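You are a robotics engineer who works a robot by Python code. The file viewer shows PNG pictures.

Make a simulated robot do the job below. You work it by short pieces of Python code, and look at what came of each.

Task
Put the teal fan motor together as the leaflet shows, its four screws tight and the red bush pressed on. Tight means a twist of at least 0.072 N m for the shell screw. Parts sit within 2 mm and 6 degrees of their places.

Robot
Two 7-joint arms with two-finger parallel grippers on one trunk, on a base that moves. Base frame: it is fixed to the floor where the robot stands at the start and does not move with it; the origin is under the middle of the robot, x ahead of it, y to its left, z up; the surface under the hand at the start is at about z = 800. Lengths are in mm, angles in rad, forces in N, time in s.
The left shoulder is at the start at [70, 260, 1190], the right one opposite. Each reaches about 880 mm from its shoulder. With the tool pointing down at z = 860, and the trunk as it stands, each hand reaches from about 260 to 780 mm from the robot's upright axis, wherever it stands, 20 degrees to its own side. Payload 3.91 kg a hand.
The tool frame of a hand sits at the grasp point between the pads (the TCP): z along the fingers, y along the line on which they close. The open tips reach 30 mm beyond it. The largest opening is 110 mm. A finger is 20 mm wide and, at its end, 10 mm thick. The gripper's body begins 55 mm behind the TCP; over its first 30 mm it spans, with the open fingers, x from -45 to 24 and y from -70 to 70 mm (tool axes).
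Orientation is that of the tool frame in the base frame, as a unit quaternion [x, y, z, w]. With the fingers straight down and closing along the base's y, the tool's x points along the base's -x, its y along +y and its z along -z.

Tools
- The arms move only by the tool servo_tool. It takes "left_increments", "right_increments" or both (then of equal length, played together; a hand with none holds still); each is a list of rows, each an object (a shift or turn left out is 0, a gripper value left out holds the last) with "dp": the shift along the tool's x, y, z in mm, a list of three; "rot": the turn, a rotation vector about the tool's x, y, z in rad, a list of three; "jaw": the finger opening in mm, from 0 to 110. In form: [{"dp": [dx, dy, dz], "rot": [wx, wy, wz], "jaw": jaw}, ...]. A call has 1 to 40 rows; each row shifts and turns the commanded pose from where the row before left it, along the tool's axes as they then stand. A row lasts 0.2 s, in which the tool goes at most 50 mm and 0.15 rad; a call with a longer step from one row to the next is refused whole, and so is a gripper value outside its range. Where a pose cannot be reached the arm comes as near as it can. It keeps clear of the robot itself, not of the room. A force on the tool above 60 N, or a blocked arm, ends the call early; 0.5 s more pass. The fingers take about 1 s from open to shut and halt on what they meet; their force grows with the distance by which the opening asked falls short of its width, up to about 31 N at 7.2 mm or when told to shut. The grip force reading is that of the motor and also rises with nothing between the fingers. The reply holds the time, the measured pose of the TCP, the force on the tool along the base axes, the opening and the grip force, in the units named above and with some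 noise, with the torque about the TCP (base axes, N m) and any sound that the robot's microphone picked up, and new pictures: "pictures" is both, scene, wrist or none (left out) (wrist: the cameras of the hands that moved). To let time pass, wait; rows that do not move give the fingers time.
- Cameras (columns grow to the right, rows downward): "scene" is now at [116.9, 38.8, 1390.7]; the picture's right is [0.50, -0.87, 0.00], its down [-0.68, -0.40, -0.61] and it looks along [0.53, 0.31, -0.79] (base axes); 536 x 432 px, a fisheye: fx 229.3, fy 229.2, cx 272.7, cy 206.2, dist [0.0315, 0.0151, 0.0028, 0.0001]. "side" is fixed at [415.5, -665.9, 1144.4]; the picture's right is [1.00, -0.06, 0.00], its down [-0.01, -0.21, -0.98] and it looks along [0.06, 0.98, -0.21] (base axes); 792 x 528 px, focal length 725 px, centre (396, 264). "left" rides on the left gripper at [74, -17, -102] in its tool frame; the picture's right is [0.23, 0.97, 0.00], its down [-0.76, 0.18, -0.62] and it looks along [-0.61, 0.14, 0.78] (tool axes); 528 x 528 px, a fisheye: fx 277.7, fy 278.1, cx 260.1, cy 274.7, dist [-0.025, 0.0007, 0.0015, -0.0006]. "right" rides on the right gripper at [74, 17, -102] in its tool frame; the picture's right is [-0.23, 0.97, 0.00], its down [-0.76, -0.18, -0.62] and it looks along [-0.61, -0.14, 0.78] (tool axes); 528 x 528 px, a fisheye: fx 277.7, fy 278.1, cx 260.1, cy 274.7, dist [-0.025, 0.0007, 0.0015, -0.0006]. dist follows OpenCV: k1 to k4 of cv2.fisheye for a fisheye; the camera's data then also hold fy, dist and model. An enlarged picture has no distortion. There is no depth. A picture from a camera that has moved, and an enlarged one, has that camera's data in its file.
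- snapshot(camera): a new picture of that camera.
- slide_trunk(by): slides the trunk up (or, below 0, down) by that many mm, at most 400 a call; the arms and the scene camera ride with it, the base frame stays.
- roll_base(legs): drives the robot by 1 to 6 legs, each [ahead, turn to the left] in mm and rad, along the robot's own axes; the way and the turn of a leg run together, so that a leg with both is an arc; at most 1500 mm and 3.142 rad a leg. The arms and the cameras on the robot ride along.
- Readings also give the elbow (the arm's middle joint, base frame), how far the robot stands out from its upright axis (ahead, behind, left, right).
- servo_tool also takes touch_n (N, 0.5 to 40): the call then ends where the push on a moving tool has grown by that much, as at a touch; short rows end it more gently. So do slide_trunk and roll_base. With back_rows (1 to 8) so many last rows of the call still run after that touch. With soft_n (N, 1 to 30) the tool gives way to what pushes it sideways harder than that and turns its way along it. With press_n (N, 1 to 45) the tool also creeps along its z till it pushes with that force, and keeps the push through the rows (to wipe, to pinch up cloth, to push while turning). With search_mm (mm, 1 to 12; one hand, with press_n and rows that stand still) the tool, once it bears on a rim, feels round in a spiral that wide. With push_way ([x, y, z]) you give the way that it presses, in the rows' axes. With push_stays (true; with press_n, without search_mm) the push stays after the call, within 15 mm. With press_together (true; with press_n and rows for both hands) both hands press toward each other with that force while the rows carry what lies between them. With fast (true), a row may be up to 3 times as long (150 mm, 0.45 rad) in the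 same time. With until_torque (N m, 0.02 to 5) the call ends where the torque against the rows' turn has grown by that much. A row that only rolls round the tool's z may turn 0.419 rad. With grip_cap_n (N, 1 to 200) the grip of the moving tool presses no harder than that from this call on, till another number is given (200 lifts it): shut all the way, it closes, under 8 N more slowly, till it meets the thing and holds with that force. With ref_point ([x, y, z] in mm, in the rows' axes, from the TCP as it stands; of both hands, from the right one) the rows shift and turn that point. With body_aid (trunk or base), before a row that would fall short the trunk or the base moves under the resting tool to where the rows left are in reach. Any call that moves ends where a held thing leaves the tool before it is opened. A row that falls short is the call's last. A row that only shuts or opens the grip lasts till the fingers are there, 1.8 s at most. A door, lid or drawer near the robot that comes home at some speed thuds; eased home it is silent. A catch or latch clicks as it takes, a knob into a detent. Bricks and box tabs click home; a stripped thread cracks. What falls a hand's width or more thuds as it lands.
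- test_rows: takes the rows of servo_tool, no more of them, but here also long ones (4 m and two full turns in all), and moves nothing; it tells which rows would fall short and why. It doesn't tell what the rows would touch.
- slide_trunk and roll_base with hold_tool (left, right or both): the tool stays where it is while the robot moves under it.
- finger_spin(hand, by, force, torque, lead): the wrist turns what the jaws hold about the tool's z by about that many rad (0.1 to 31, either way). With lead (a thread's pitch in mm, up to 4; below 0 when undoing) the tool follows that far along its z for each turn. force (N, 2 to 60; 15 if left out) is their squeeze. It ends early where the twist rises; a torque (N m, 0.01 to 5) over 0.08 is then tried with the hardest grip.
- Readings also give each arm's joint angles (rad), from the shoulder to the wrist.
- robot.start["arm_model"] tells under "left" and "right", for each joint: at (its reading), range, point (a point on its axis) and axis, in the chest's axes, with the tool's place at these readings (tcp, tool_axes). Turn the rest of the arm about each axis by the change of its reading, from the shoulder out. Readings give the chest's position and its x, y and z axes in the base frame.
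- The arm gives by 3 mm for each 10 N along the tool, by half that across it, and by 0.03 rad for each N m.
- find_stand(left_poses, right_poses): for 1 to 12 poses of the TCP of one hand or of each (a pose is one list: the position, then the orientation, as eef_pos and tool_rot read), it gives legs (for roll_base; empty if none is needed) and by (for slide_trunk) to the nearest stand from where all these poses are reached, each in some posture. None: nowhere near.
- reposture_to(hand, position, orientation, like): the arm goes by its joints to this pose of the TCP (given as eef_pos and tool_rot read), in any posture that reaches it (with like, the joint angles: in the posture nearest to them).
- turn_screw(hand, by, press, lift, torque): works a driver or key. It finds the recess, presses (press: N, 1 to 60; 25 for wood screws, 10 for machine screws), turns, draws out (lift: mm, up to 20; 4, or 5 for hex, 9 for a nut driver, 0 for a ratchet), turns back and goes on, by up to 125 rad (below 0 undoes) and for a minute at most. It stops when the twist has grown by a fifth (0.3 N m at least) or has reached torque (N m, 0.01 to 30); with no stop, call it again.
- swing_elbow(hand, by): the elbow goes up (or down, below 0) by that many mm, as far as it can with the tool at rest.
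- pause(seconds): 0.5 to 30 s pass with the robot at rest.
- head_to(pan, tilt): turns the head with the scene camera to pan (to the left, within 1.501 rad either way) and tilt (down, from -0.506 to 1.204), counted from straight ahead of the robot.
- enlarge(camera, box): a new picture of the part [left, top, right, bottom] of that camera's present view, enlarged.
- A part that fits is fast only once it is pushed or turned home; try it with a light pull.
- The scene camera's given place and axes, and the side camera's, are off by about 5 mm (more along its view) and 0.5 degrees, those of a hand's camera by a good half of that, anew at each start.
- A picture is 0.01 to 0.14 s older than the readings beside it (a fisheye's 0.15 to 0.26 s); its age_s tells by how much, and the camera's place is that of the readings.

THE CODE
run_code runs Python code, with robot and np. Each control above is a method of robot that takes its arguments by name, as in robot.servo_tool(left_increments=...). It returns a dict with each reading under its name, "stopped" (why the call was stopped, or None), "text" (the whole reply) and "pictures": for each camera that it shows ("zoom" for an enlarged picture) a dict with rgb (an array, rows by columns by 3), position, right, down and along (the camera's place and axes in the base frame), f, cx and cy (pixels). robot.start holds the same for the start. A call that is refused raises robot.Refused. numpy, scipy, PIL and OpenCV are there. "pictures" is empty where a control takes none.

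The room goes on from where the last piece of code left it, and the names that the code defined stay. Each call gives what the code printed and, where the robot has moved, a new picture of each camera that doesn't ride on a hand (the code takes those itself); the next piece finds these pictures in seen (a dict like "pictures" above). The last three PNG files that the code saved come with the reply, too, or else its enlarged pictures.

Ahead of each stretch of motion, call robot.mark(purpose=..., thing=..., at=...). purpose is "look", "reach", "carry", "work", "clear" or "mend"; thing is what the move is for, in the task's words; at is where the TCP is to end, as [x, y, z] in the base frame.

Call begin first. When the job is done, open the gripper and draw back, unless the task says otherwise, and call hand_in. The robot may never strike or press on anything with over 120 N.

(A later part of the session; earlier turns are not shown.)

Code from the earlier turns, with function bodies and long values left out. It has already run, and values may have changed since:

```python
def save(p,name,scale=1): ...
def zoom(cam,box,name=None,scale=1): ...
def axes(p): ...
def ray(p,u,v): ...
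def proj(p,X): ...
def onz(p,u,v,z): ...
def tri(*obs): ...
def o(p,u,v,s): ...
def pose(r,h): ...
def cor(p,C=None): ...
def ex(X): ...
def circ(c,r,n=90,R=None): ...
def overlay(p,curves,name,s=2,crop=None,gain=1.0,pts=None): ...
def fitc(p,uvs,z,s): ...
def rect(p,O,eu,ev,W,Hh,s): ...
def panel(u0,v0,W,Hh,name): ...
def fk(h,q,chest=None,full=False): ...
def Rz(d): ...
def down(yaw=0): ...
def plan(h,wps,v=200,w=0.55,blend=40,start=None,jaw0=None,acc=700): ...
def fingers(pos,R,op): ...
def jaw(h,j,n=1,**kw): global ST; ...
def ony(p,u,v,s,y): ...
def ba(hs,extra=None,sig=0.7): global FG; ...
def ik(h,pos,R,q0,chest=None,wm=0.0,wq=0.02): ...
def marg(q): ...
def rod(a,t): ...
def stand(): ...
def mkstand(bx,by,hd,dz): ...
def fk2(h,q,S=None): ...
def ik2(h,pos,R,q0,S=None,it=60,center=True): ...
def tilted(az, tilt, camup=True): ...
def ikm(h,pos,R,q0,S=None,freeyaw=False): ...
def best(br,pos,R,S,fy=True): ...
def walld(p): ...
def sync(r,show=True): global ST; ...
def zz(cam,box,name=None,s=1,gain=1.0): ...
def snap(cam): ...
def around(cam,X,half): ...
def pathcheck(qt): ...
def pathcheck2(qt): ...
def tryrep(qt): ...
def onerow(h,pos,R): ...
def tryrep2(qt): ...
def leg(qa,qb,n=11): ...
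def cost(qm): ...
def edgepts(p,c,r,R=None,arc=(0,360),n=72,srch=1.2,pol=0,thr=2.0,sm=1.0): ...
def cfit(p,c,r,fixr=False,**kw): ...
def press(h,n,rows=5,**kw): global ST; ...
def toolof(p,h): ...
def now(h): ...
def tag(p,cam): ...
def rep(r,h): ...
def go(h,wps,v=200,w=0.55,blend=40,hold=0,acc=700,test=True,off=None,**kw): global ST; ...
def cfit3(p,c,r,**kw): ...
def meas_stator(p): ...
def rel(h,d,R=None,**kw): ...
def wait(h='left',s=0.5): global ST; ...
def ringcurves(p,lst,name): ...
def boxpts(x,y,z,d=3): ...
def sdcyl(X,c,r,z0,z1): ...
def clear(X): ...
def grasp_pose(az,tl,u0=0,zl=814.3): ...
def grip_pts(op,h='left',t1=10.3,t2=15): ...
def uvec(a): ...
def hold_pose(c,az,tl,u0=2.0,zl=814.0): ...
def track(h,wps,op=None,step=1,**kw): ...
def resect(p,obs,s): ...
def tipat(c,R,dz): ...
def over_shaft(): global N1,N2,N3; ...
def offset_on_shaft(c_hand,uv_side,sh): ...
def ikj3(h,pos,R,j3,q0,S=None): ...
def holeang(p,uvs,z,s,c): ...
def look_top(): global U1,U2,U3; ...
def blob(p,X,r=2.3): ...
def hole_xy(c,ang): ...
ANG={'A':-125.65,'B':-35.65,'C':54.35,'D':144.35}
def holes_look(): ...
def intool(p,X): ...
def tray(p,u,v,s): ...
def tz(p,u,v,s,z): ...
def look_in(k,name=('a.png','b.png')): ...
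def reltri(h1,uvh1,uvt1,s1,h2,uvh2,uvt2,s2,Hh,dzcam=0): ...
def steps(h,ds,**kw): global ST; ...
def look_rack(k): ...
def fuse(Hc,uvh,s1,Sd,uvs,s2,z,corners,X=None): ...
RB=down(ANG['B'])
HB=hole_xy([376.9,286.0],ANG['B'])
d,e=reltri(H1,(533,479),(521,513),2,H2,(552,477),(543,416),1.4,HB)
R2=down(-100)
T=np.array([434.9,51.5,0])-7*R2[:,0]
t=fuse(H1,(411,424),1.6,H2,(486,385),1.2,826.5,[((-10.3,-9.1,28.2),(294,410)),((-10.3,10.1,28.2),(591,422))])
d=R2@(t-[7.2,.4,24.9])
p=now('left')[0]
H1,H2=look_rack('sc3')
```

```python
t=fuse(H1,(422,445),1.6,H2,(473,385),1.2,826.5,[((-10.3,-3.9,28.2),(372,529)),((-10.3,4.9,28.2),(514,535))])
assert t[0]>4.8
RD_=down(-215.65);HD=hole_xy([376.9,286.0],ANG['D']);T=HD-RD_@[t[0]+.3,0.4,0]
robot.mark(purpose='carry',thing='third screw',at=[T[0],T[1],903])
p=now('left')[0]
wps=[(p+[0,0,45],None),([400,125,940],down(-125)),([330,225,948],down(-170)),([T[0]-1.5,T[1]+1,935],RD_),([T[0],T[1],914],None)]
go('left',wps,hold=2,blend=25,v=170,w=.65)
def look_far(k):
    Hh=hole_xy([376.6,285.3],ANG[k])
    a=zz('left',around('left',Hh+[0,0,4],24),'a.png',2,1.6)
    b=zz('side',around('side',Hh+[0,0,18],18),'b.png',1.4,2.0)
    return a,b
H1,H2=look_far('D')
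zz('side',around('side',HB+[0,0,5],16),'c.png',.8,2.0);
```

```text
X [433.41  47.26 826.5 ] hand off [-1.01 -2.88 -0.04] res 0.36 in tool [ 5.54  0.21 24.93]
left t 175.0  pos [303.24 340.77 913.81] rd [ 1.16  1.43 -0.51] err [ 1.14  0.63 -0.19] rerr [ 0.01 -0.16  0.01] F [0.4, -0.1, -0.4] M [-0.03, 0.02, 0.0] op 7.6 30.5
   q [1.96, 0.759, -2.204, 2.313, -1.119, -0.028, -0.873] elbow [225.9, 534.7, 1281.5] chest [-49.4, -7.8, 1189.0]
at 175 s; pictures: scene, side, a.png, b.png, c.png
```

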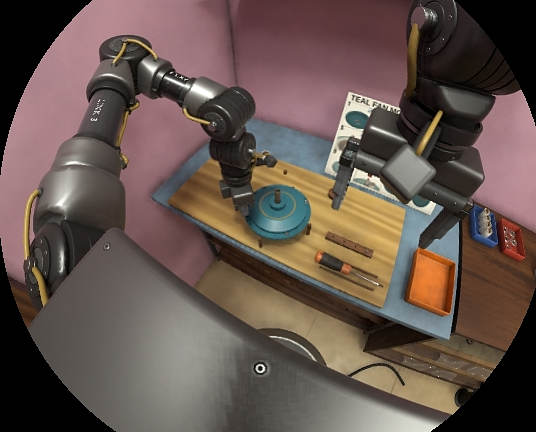

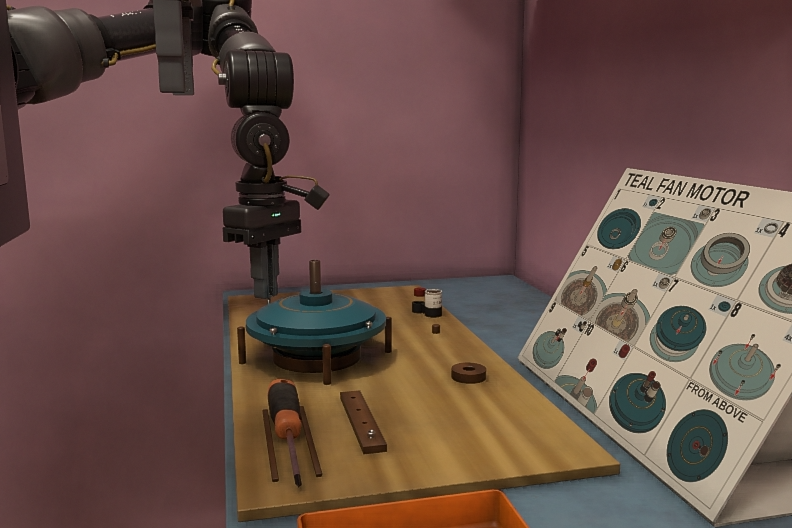

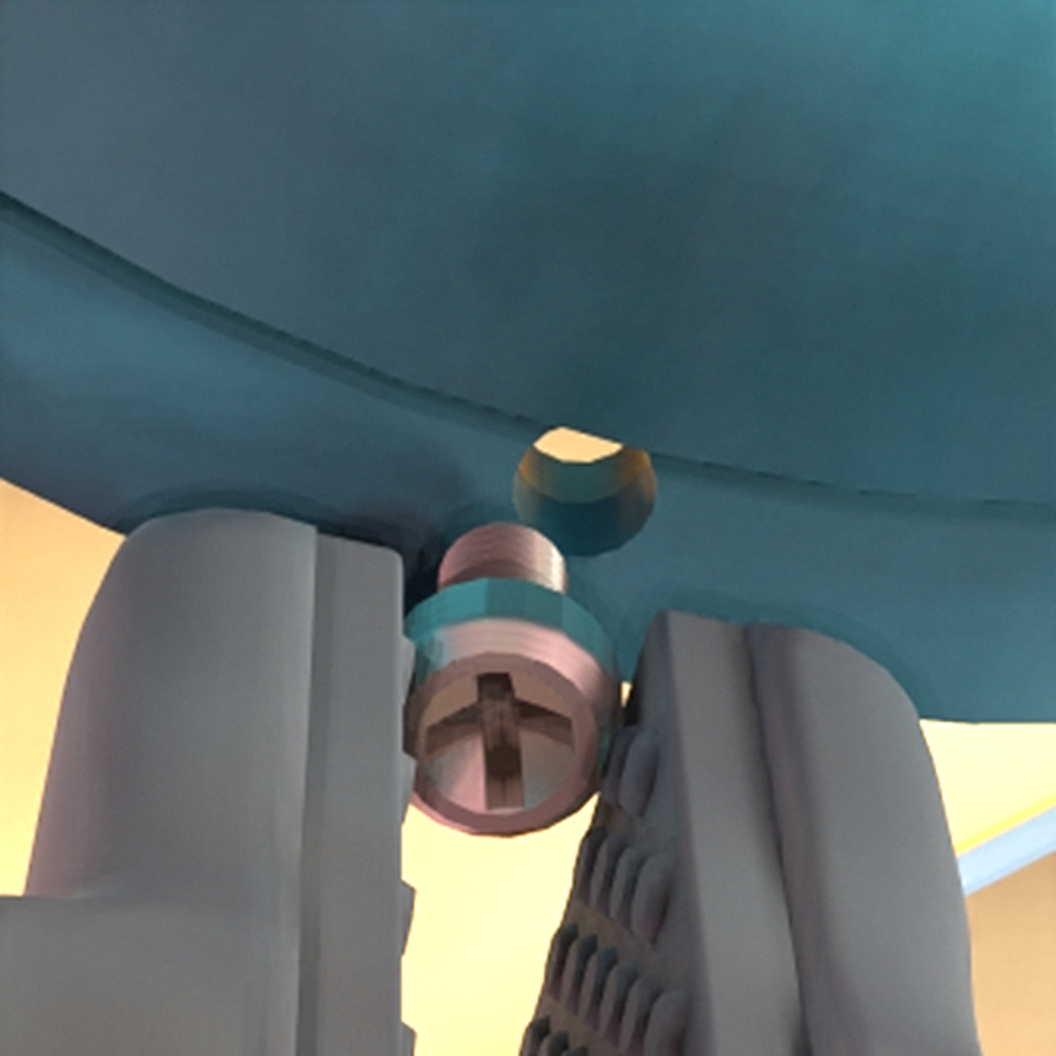

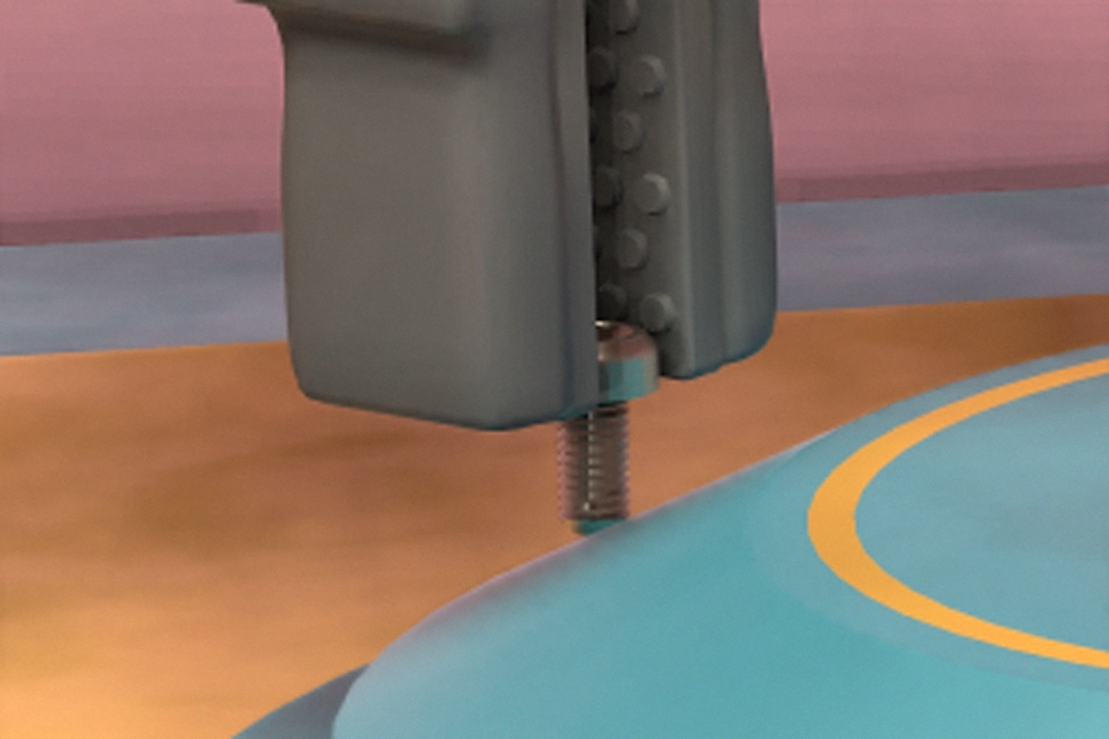

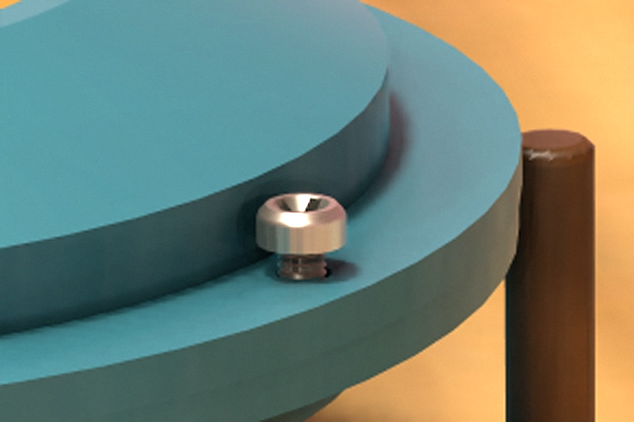

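```python
Ds=np.array([306.0,334.3,868.]);Cs=np.array([425.9,353.6,868.])
def pix(p,X,s): return tuple((proj(cor(p),X)[0]+.5)*s-.5)
d,e=reltri(H1,(585,486),(503,583),2,H2,pix(H2,Ds,1.4),(594,512),1.4,Ds);print(d,e,RD_.T@d)
print('hole in tool',intool(H1,onz(*o(cor(H1),585,486,2),868)))
print(tz(H1,502,744,2,24.9),tz(H1,503,583,2,39.0))
assert np.hypot(*d[:2])<5 and 4<d[2]<9
rel('left',[-d[0],-d[1],3.6-d[2]],v=40,hold=2)
H1,H2=look_far('D')
```

```text
[1.06 3.34 7.88] [0.09, 0.09] [-1.08 -3.33 -7.88]
hole in tool [ 6.67  4.18 45.82]
[ 5.56  0.56 24.9 ] [ 5.03  1.04 39.  ]
left t 175.7  pos [302.03 338.3  909.91] rd [ 0.47 -1.   -0.31] err [-0.15  0.87  0.38] rerr [-0.05 -0.05  0.05] F [0.3, -0.5, -0.2] M [0.01, -0.01, 0.0] op 7.6 30.9
   q [1.946, 0.749, -2.203, 2.316, -1.115, -0.04, -0.859] elbow [227.8, 537.2, 1281.1] chest [-48.9, -7.8, 1189.0]
at 176 s; pictures: scene, side, a.png, b.png
```

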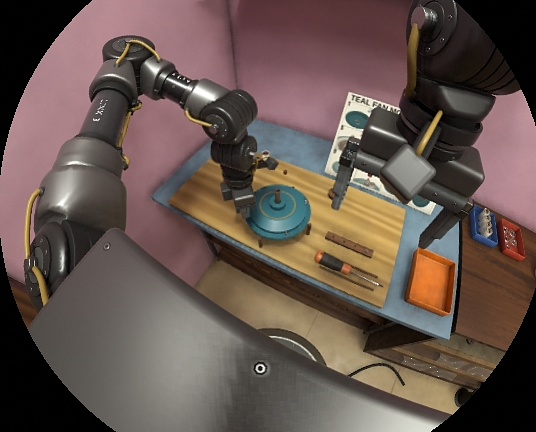

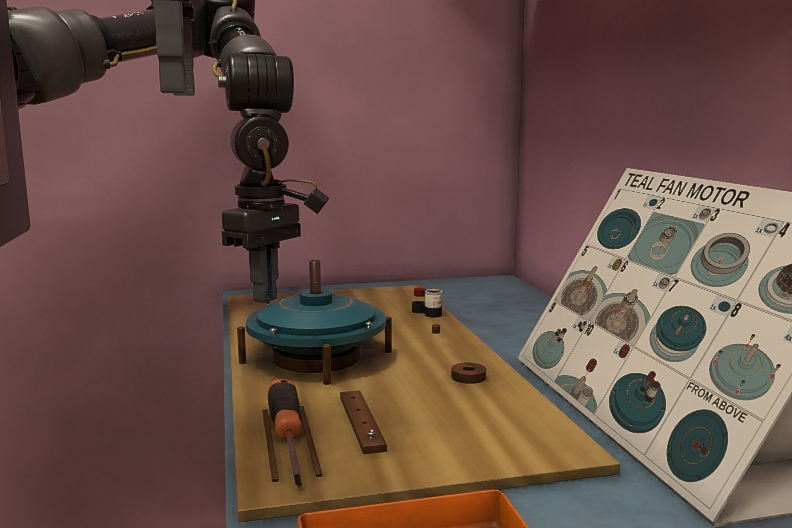

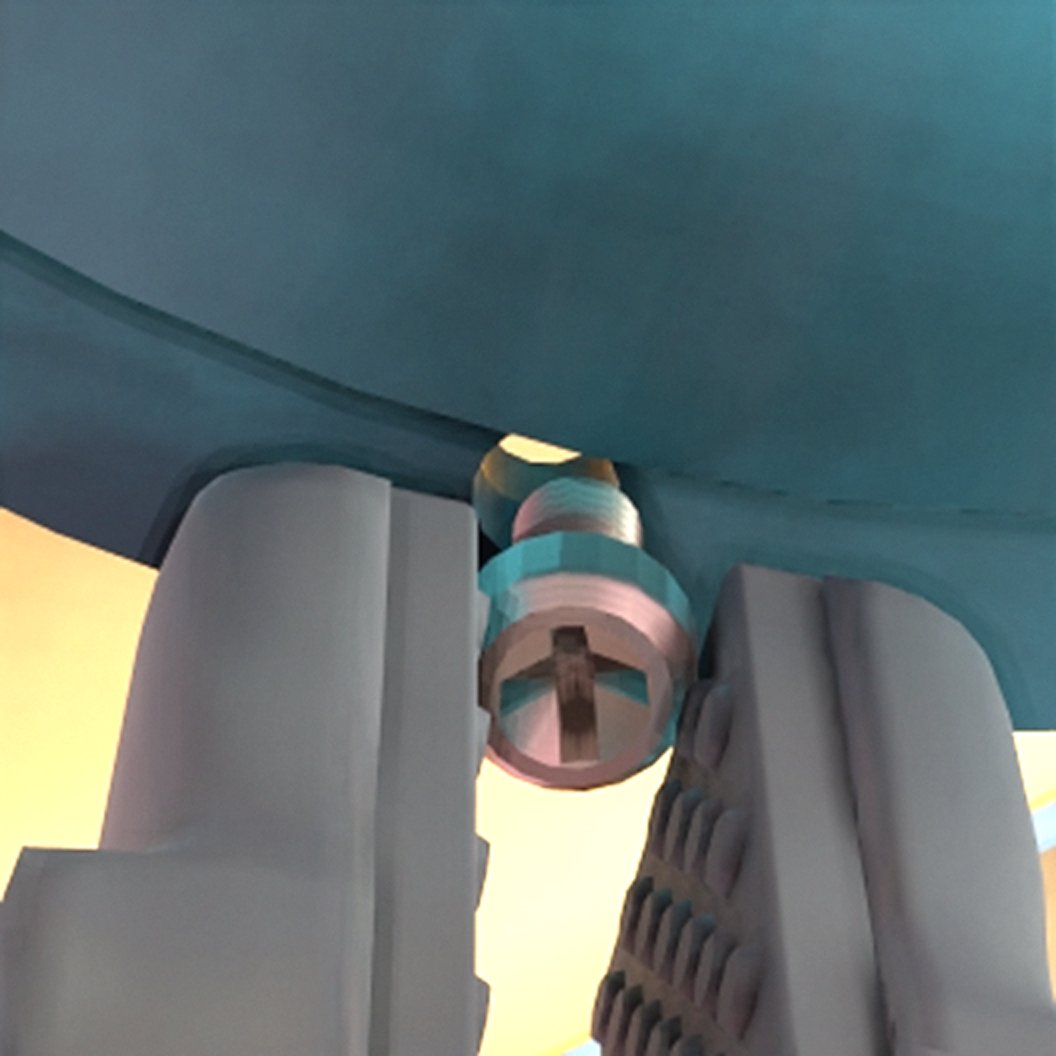

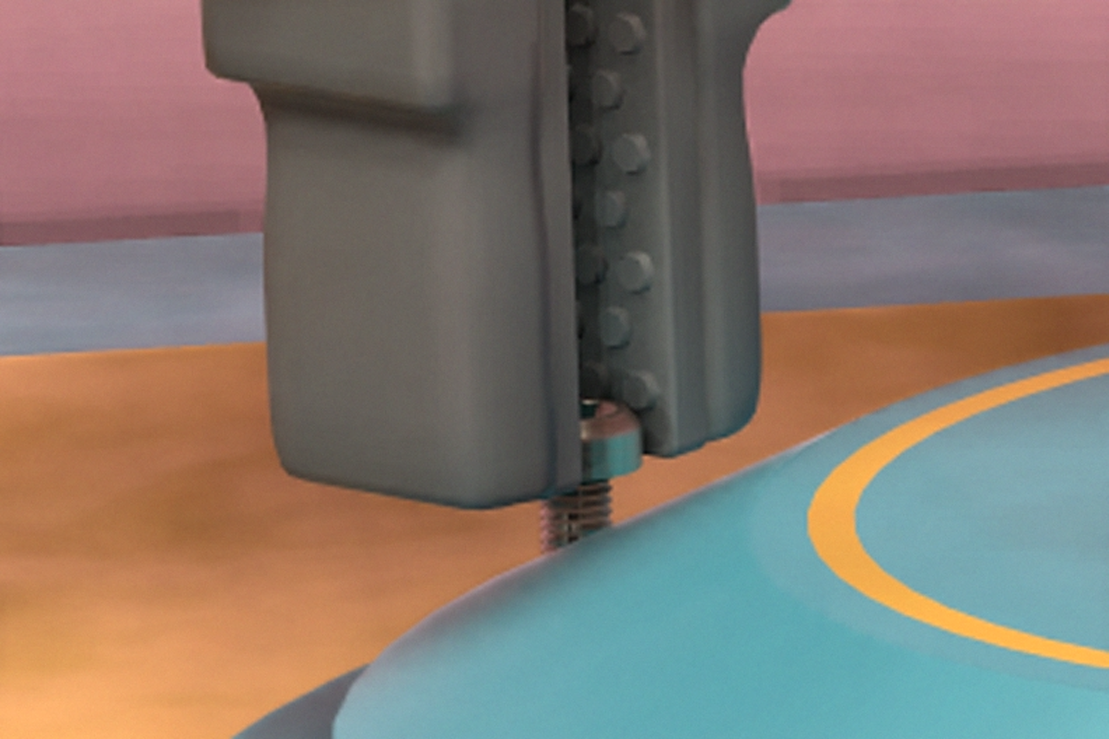

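```python
d,e=reltri(H1,(547,492),(577,538),2,H2,pix(H2,Ds,1.4),(577,590),1.4,Ds);print(d,e,RD_.T@d)
assert np.hypot(*d[:2])<1.8
steps('left',[[-d[0],-d[1],-.5],[0,0,-1]]+[[0,0,-1.5]]*6,touch_n=3)
wait()
H1,H2=look_far('D')
```

```text
[-0.13 -0.99  3.64] [0.42, 0.42] [ 0.47  0.88 -3.64]
left t 177.2 STOP pos [301.74 340.64 907.15] rd [ 0.36 -1.64  0.55] err [-0.43  1.35  7.74] rerr [-0.02 -0.12  0.06] F [-0.5, 0.0, 0.4] M [0.01, 0.04, 0.01] op 7.6 30.9
   q [1.922, 0.761, -2.183, 2.314, -1.133, -0.052, -0.866] elbow [229.6, 538.2, 1273.5] chest [-50.0, -7.0, 1192.0]
   >> stopped in row 5 (left hand): the force on the tool changed by as much as was asked; the commanded pose now lies on the row's line, as far along as the tool got
left t 177.7  pos [301.74 340.6  907.13] rd [ 0.36 -1.6   0.57] err [-0.42  1.3   7.72] rerr [-0.06 -0.11  0.04] F [0.3, -0.5, -0.1] M [-0.02, 0.0, -0.02] op 7.6 31.2
   q [1.922, 0.761, -2.183, 2.314, -1.133, -0.052, -0.866] elbow [229.6, 538.2, 1273.5] chest [-50.0, -6.8, 1192.0]
at 178 s; pictures: scene, side, a.png, b.png
```

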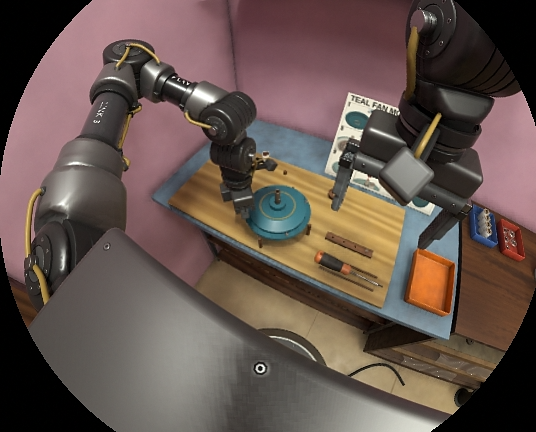

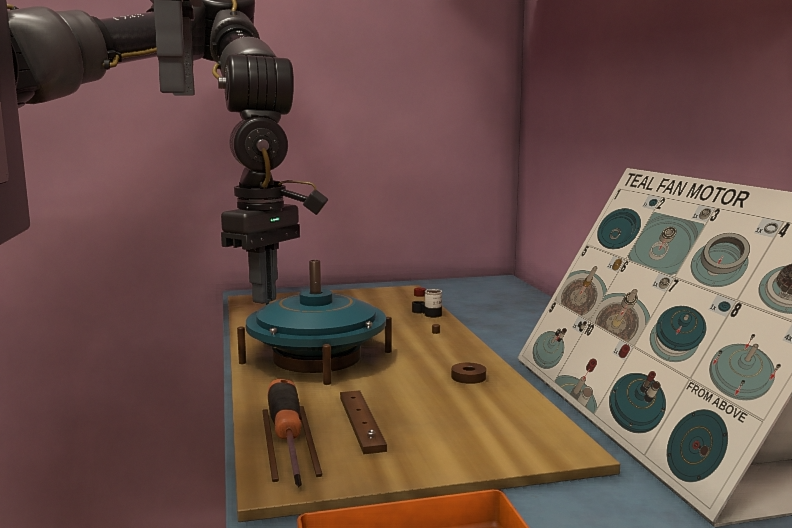

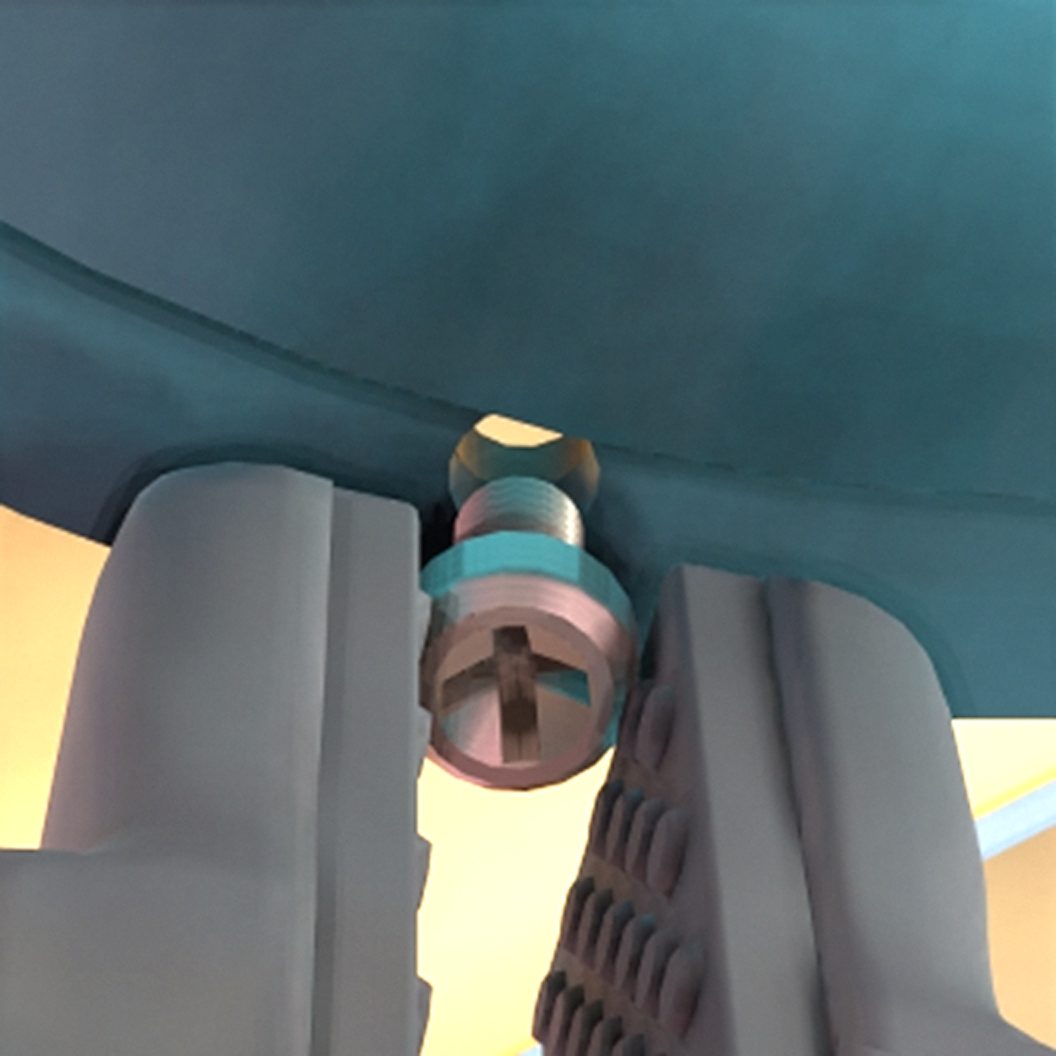

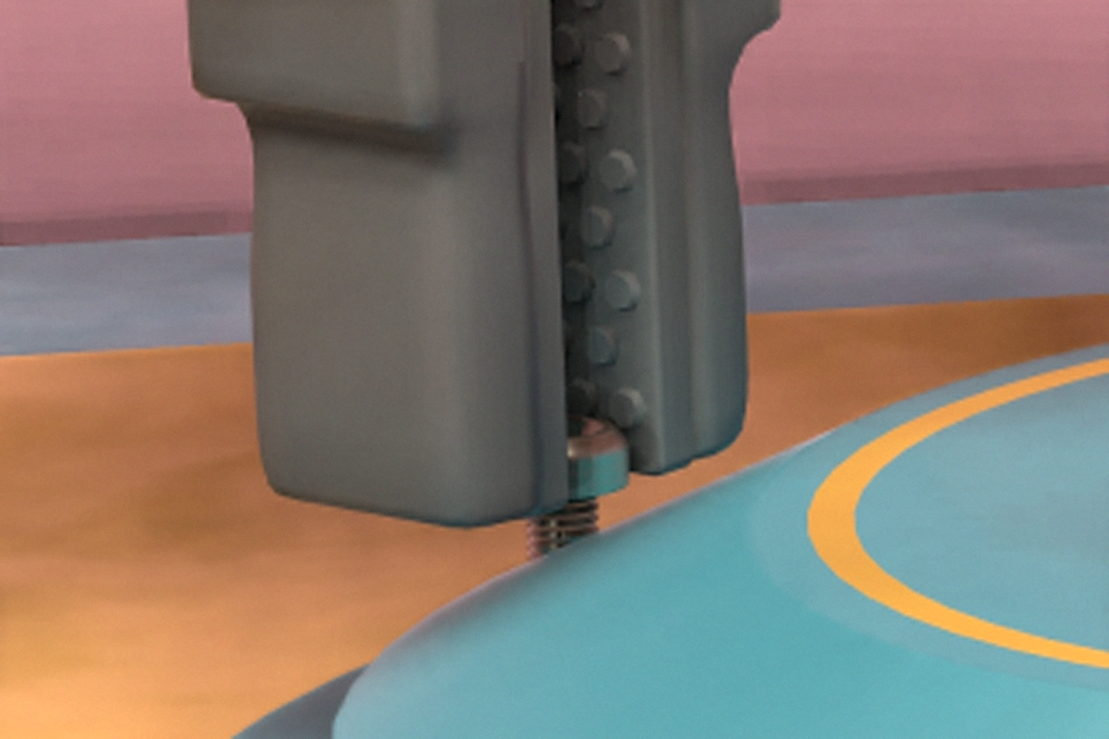

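```python
d,e=reltri(H1,(524,472),(519,537),2,H2,pix(H2,Ds,1.4),(564,608),1.4,Ds);print(d,e,RD_.T@d)
for hgt in (1.4,2,2.6):
    print(hgt,tz(H1,519,537,2,39)-tz(H1,524,472,2,39+hgt))
```

```text
[-1.22  0.86  1.84] [0.36, 0.36] [-1.5   0.01 -1.84]
1.4 [-2.06  0.28 -1.4 ]
2 [-1.79  0.2  -2.  ]
2.6 [-1.51  0.12 -2.6 ]
at 178 s; pictures: none, as the robot has not moved
```

```python
robot.mark(purpose='mend',thing='third screw',at=[303,339,903])
steps('left',[RD_@[.8,-.05,-.6],RD_@[.95,-.1,0],[0,0,0],[0,0,0]])
H1,H2=look_far('D')
```

```text
left t 178.5  pos [302.75 339.6  907.66] rd [-0.15  0.6  -0.06] err [-0.5  -0.1  -0.08] rerr [-0.09 -0.16 -0.  ] F [-0.7, 0.6, 0.1] M [-0.02, -0.06, -0.02] op 7.6 30.6
   q [1.922, 0.759, -2.182, 2.309, -1.131, -0.049, -0.869] elbow [229.6, 538.2, 1273.5] chest [-49.9, -6.7, 1192.0]
at 179 s; pictures: scene, side, a.png, b.png
```

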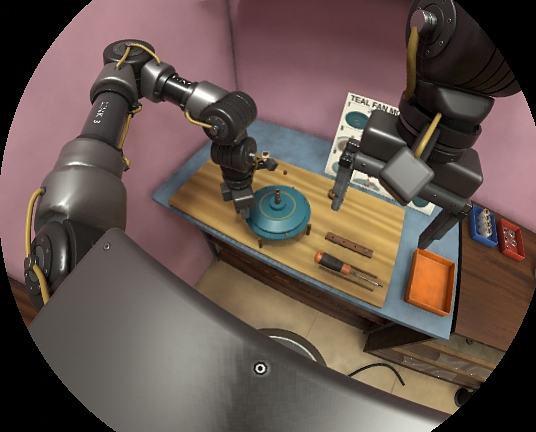

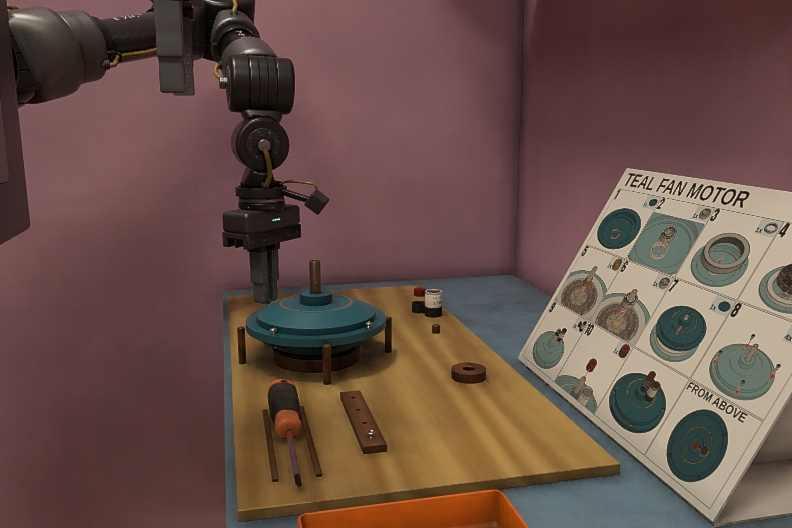

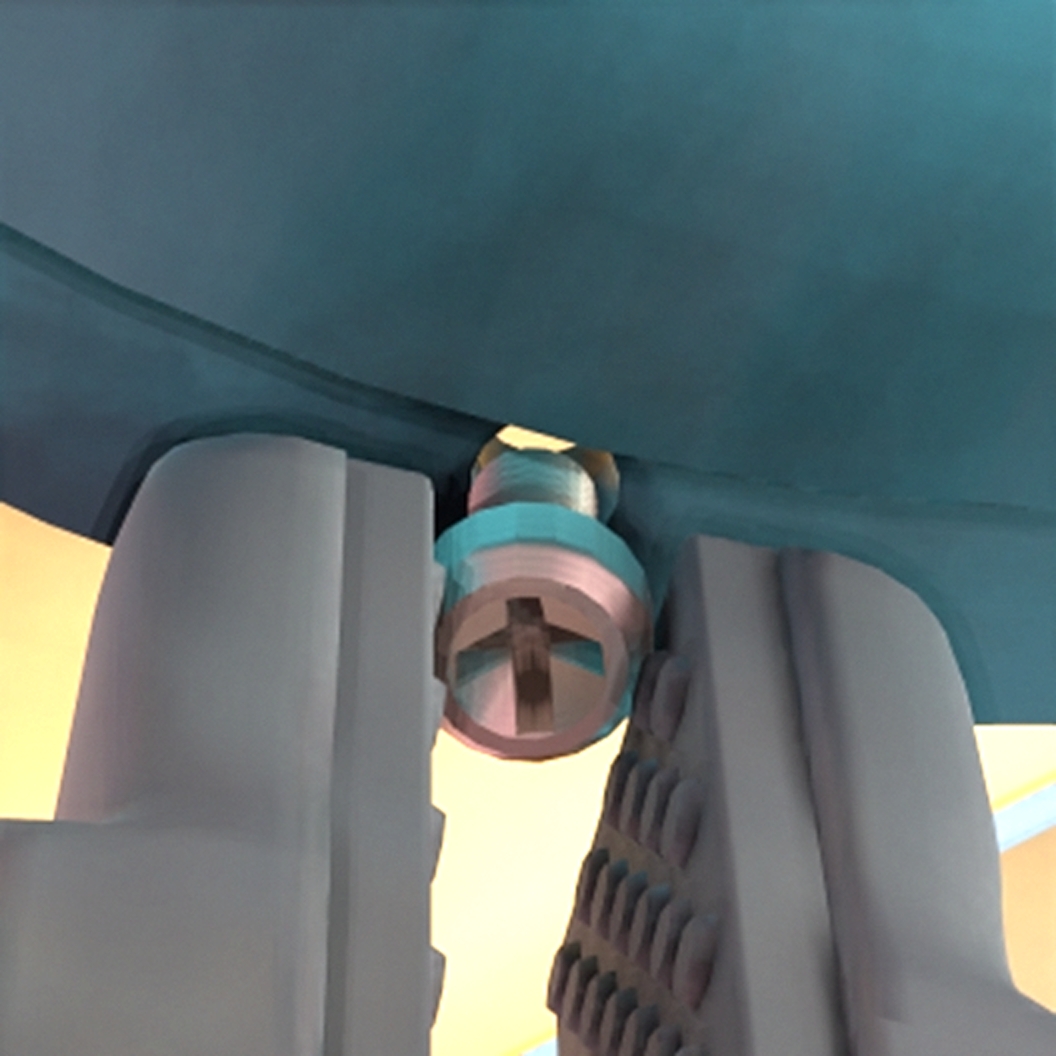

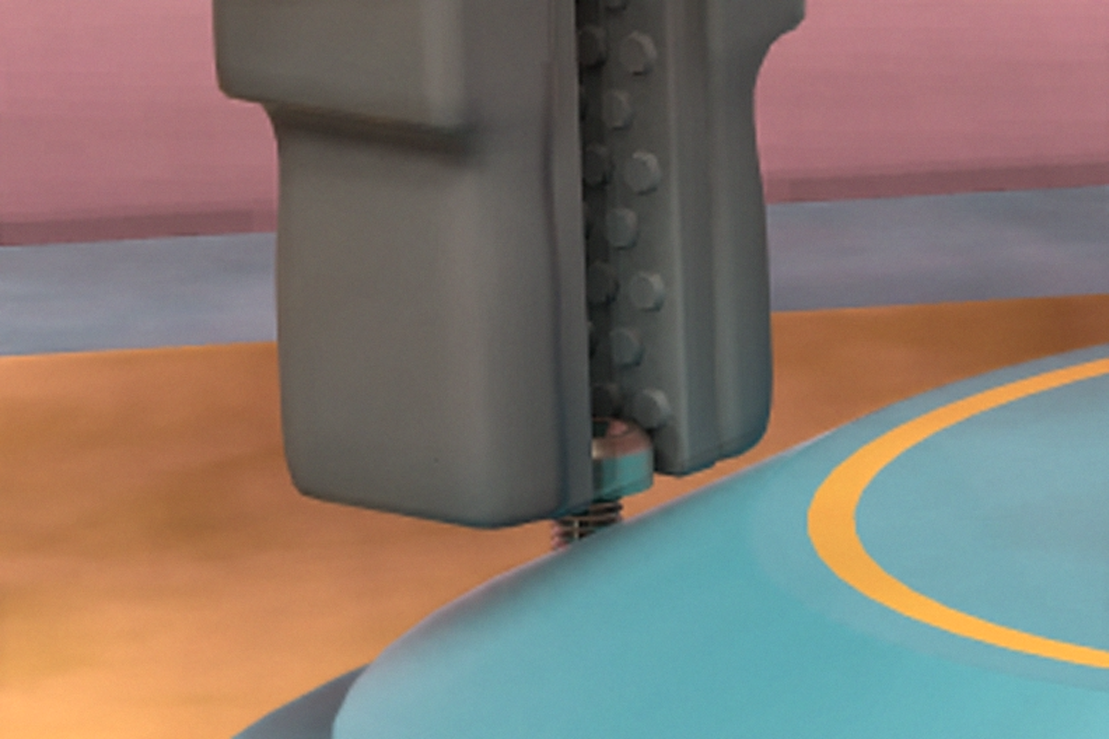

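```python
d=tz(H1,533,508,2,39)-tz(H1,545,481,2,41.1);print(d)
robot.mark(purpose='carry',thing='third screw',at=[303,339,900])
steps('left',[RD_@[-d[0],-d[1],1]]+[[0,0,-1.5]]*6,touch_n=3)
wait()
H1,H2=look_far('D')
```

```text
[-0.24 -0.47 -2.1 ]
left t 180.3 STOP pos [303.54 338.24 900.39] rd [-1.94  0.46  0.91] err [ 0.87 -0.83  2.73] rerr [-0.13 -0.21 -0.01] F [-1.2, -0.4, 0.9] M [0.0, -0.04, -0.03] op 7.6 30.8
   q [1.901, 0.756, -2.183, 2.306, -1.127, -0.068, -0.869] elbow [235.1, 539.3, 1269.3] chest [-50.1, -6.9, 1192.0]
   >> stopped in row 7 (left hand): the force on the tool changed by as much as was asked; the commanded pose now lies on the row's line, as far along as the tool got
left t 180.8  pos [303.62 338.2  900.34] rd [-2.02  0.5   0.96] err [ 0.95 -0.88  2.68] rerr [-0.   -0.21  0.05] F [0.1, 2.3, 1.2] M [0.09, 0.0, 0.02] op 7.6 31.1
   q [1.901, 0.752, -2.182, 2.306, -1.129, -0.07, -0.864] elbow [233.7, 536.1, 1270.6] chest [-49.1, -6.3, 1191.7]
at 181 s; pictures: scene, side, a.png, b.png
```

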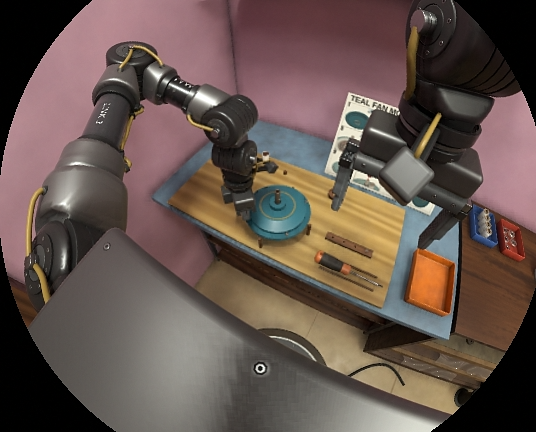

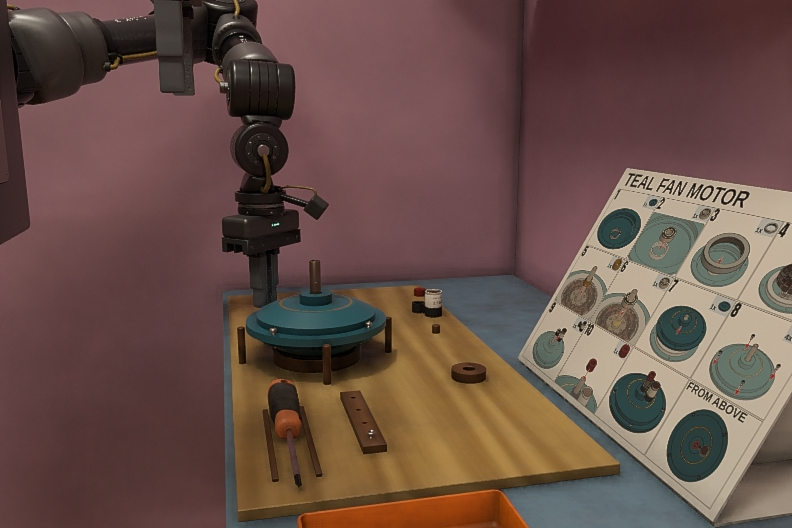

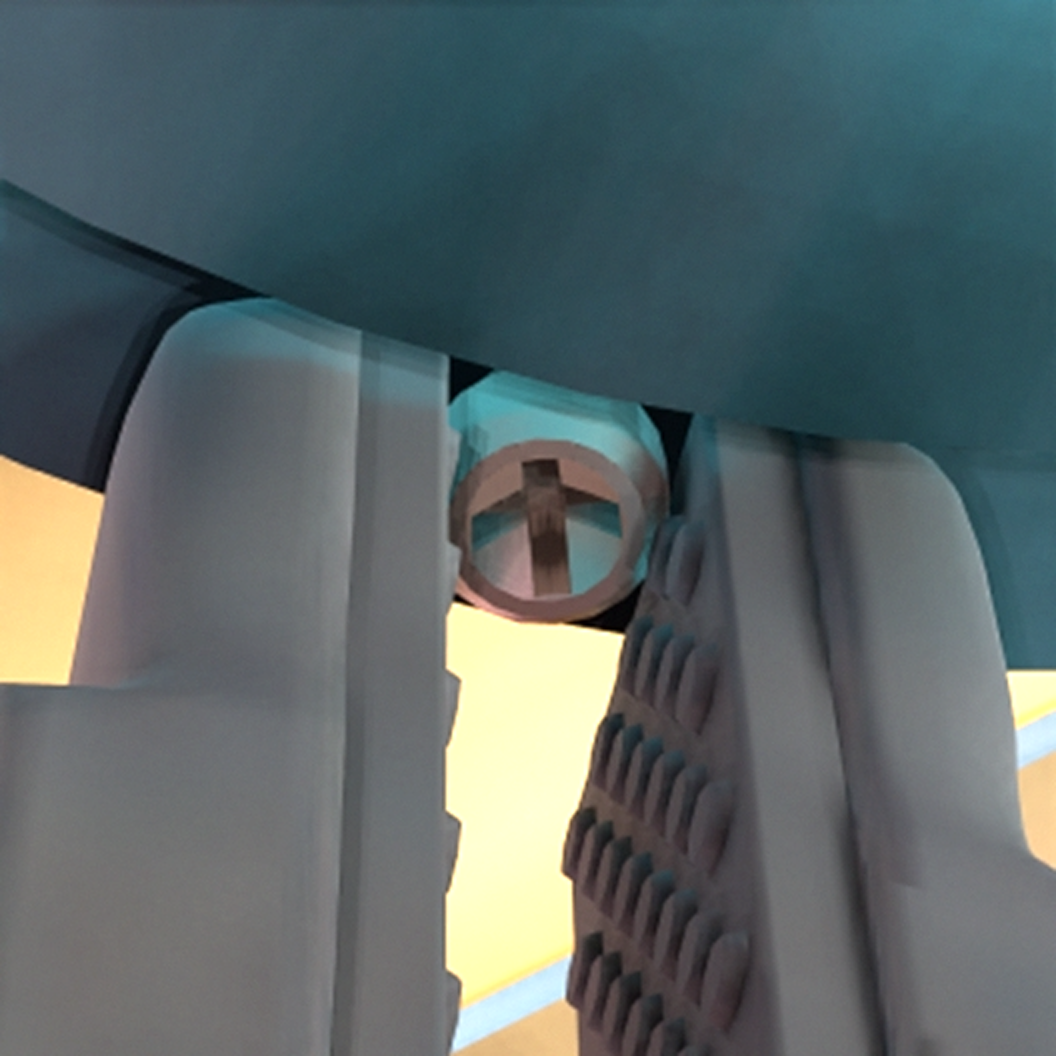

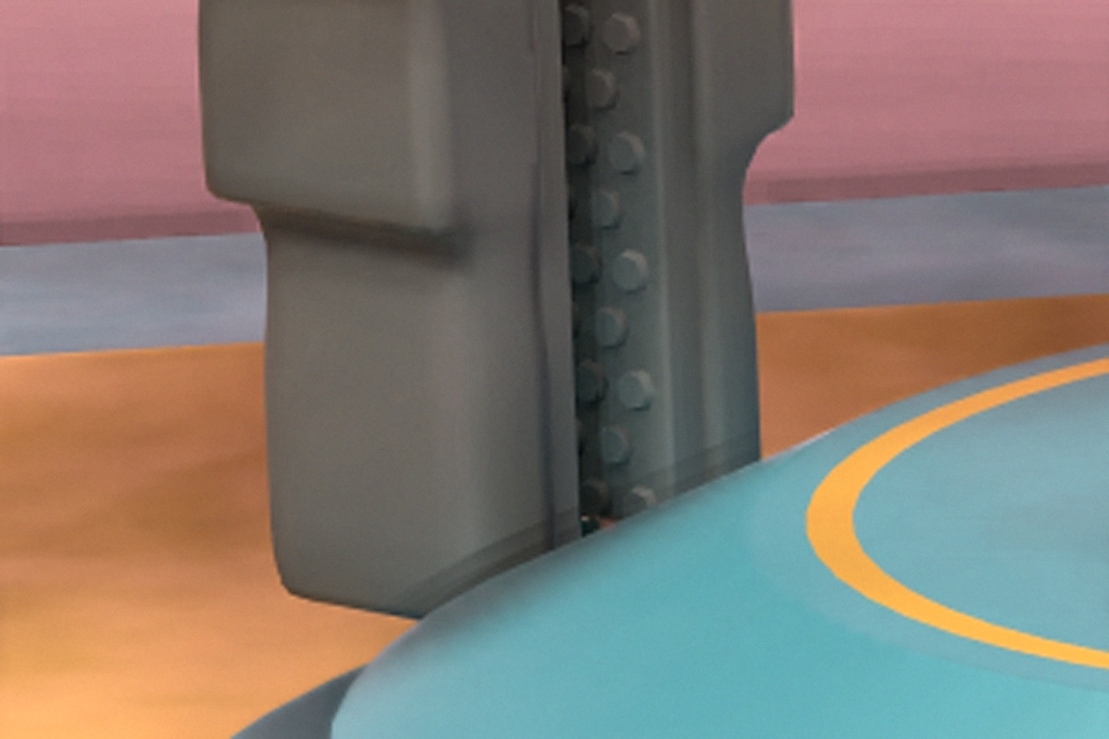

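```python
robot.mark(purpose='clear',thing='third screw',at=[302,339,935])
jaw('left',18,1)
R2=down(-261)
T=np.array([440.3,15.2,0])-7*R2[:,0]
robot.mark(purpose='reach',thing='fourth screw',at=[T[0],T[1],852])
p=now('left')[0]
go('left',[(p+[-2,1.5,42],None),([330,225,945],down(-230)),([405,110,935],down(-250)),([T[0],T[1],900],R2),([T[0],T[1],862],None)],hold=2,blend=22,v=190)
H1,H2=look_rack('sc4')
zz('scene',around('scene',HD+[0,0,5],14),'c.png',1,2.0);
```

```text
left t 181.6  pos [302.61 337.23 900.25] rd [-0.21 -0.23  0.15] err [-0.06 -1.85  2.59] rerr [ 0.07 -0.15  0.04] F [-0.7, 0.4, 0.3] M [-0.01, 0.01, -0.04] op 18.0 0.0
   q [1.901, 0.75, -2.182, 2.307, -1.129, -0.072, -0.86] elbow [233.9, 535.2, 1271.8] chest [-49.1, -6.7, 1191.7]
left t 184.8  pos [438.29  24.46 862.67] rd [1.21 0.34 1.93] err [-0.91  2.35  0.67] rerr [ 0.01 -0.27  0.12] F [-0.3, -0.4, 0.2] M [0.03, -0.01, -0.02] op 18.0 0.1
   q [1.751, -0.169, -2.101, 1.494, -1.023, 0.213, -1.442] elbow [358.8, 220.8, 1239.4] chest [-49.4, -7.5, 1190.3]
at 185 s; pictures: scene, side, a.png, b.png, c.png
```

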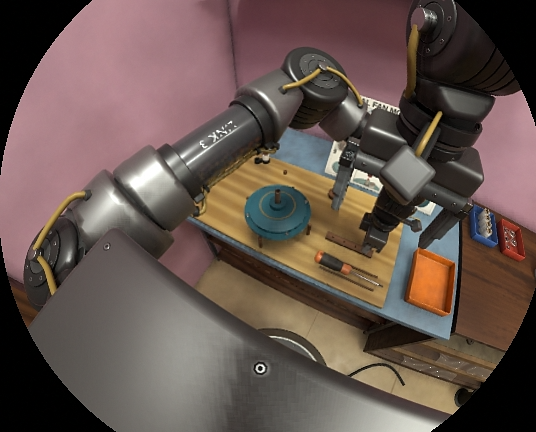

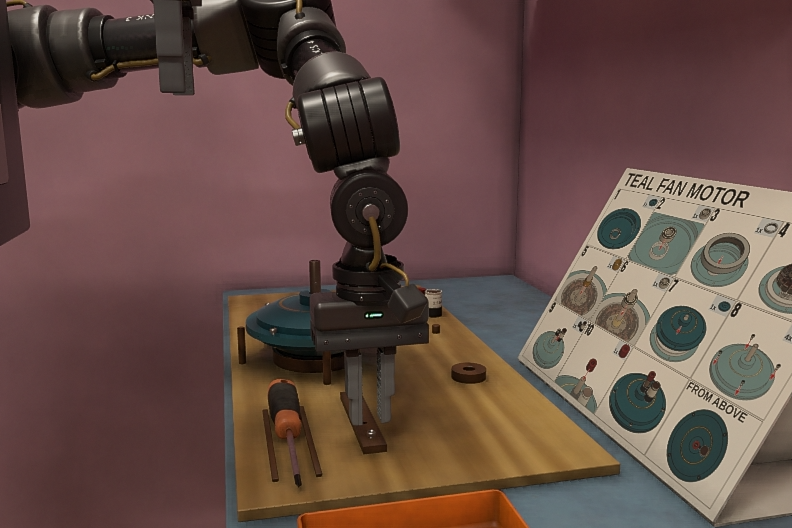

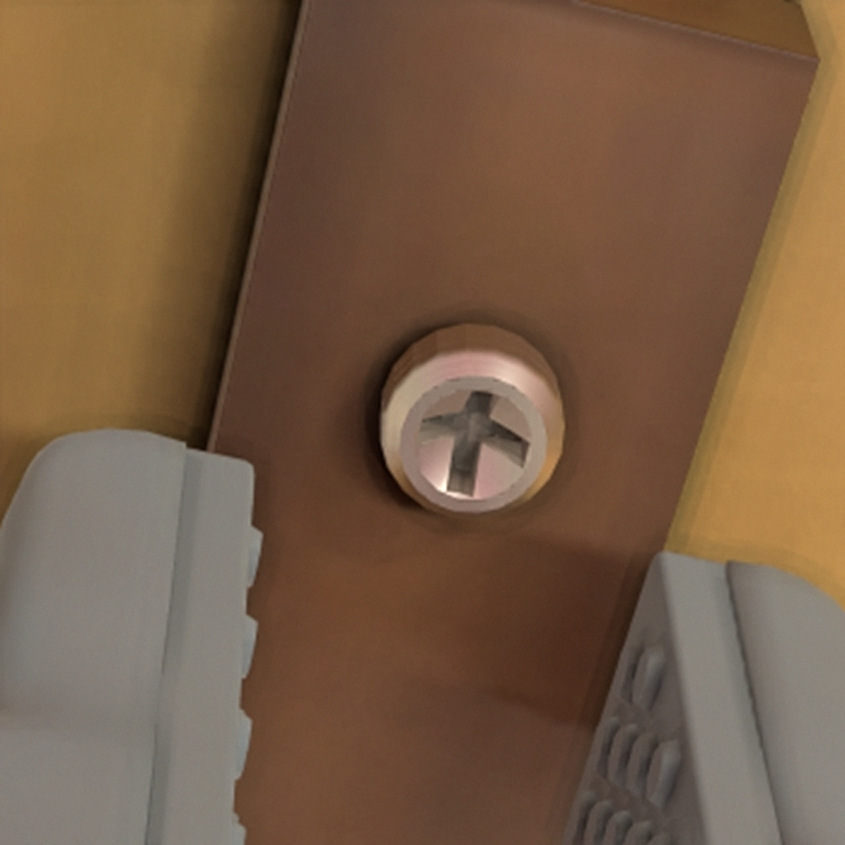

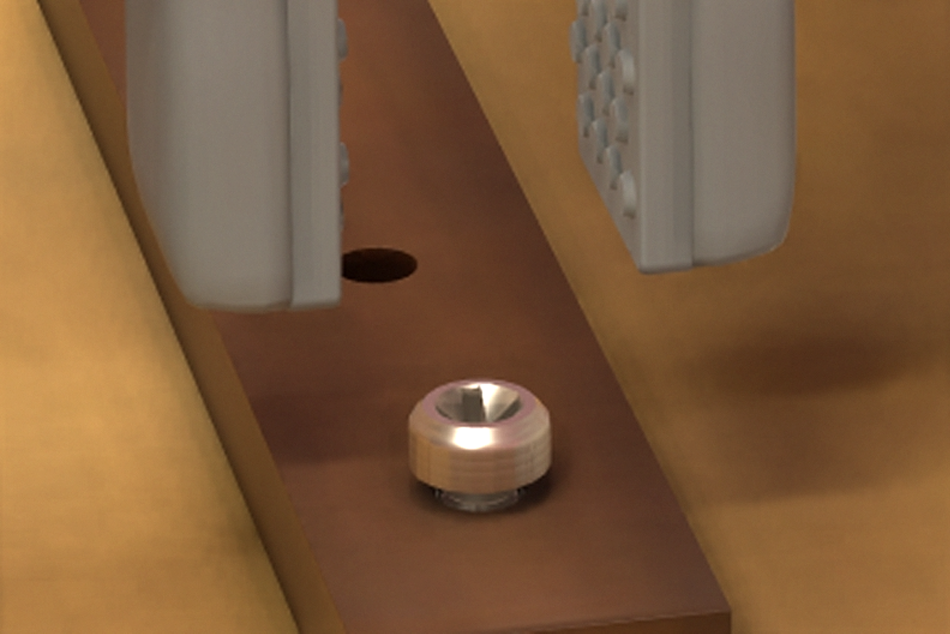

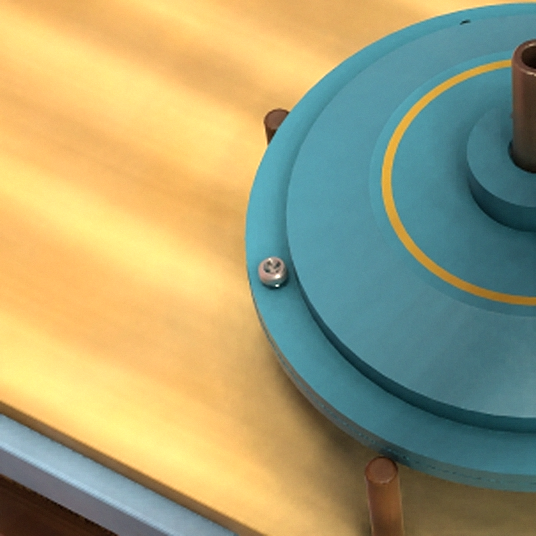

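```python
t=fuse(H1,(474,444),1.6,H2,(478,404),1.2,826.5,[((10.4,10.1,28.2),(340,303)),((10.4,-9.1,28.2),(642,272))])
assert abs(t[1])<3 and 4<t[0]<12.5 and 32<t[2]<39
d=R2@(t-[7.2,.4,24.9]);p=now('left')[0]
go('left',[(p+[d[0],d[1],-5],None),(p+d,None)],v=60,blend=3)
jaw('left',0,2)
H1,H2=look_rack('sc4')
```

```text
X [439.82  12.17 826.5 ] hand off [ 1.21 -1.97 -0.04] res 0.22 in tool [10.21  1.49 36.13]
left t 185.7  pos [439.16  20.49 851.94] rd [-0.36  0.81  1.26] err [ 1.47 -0.83  0.49] rerr [ 0.07 -0.3   0.11] F [0.1, -0.2, 0.6] M [0.01, 0.04, 0.01] op 18.0 0.0
   q [1.728, -0.183, -2.112, 1.475, -1.016, 0.202, -1.445] elbow [357.4, 218.4, 1230.4] chest [-49.2, -7.1, 1190.3]
left t 186.7  pos [439.37  20.39 851.93] rd [-0.37  0.81  1.27] err [ 1.69 -0.93  0.49] rerr [ 0.07 -0.31  0.11] F [0.3, -0.3, 1.5] M [-0.01, -0.06, -0.02] op 7.7 31.4
   q [1.728, -0.183, -2.112, 1.473, -1.016, 0.202, -1.445] elbow [357.4, 218.4, 1230.4] chest [-49.2, -7.2, 1190.3]
at 187 s; pictures: scene, side, a.png, b.png
```

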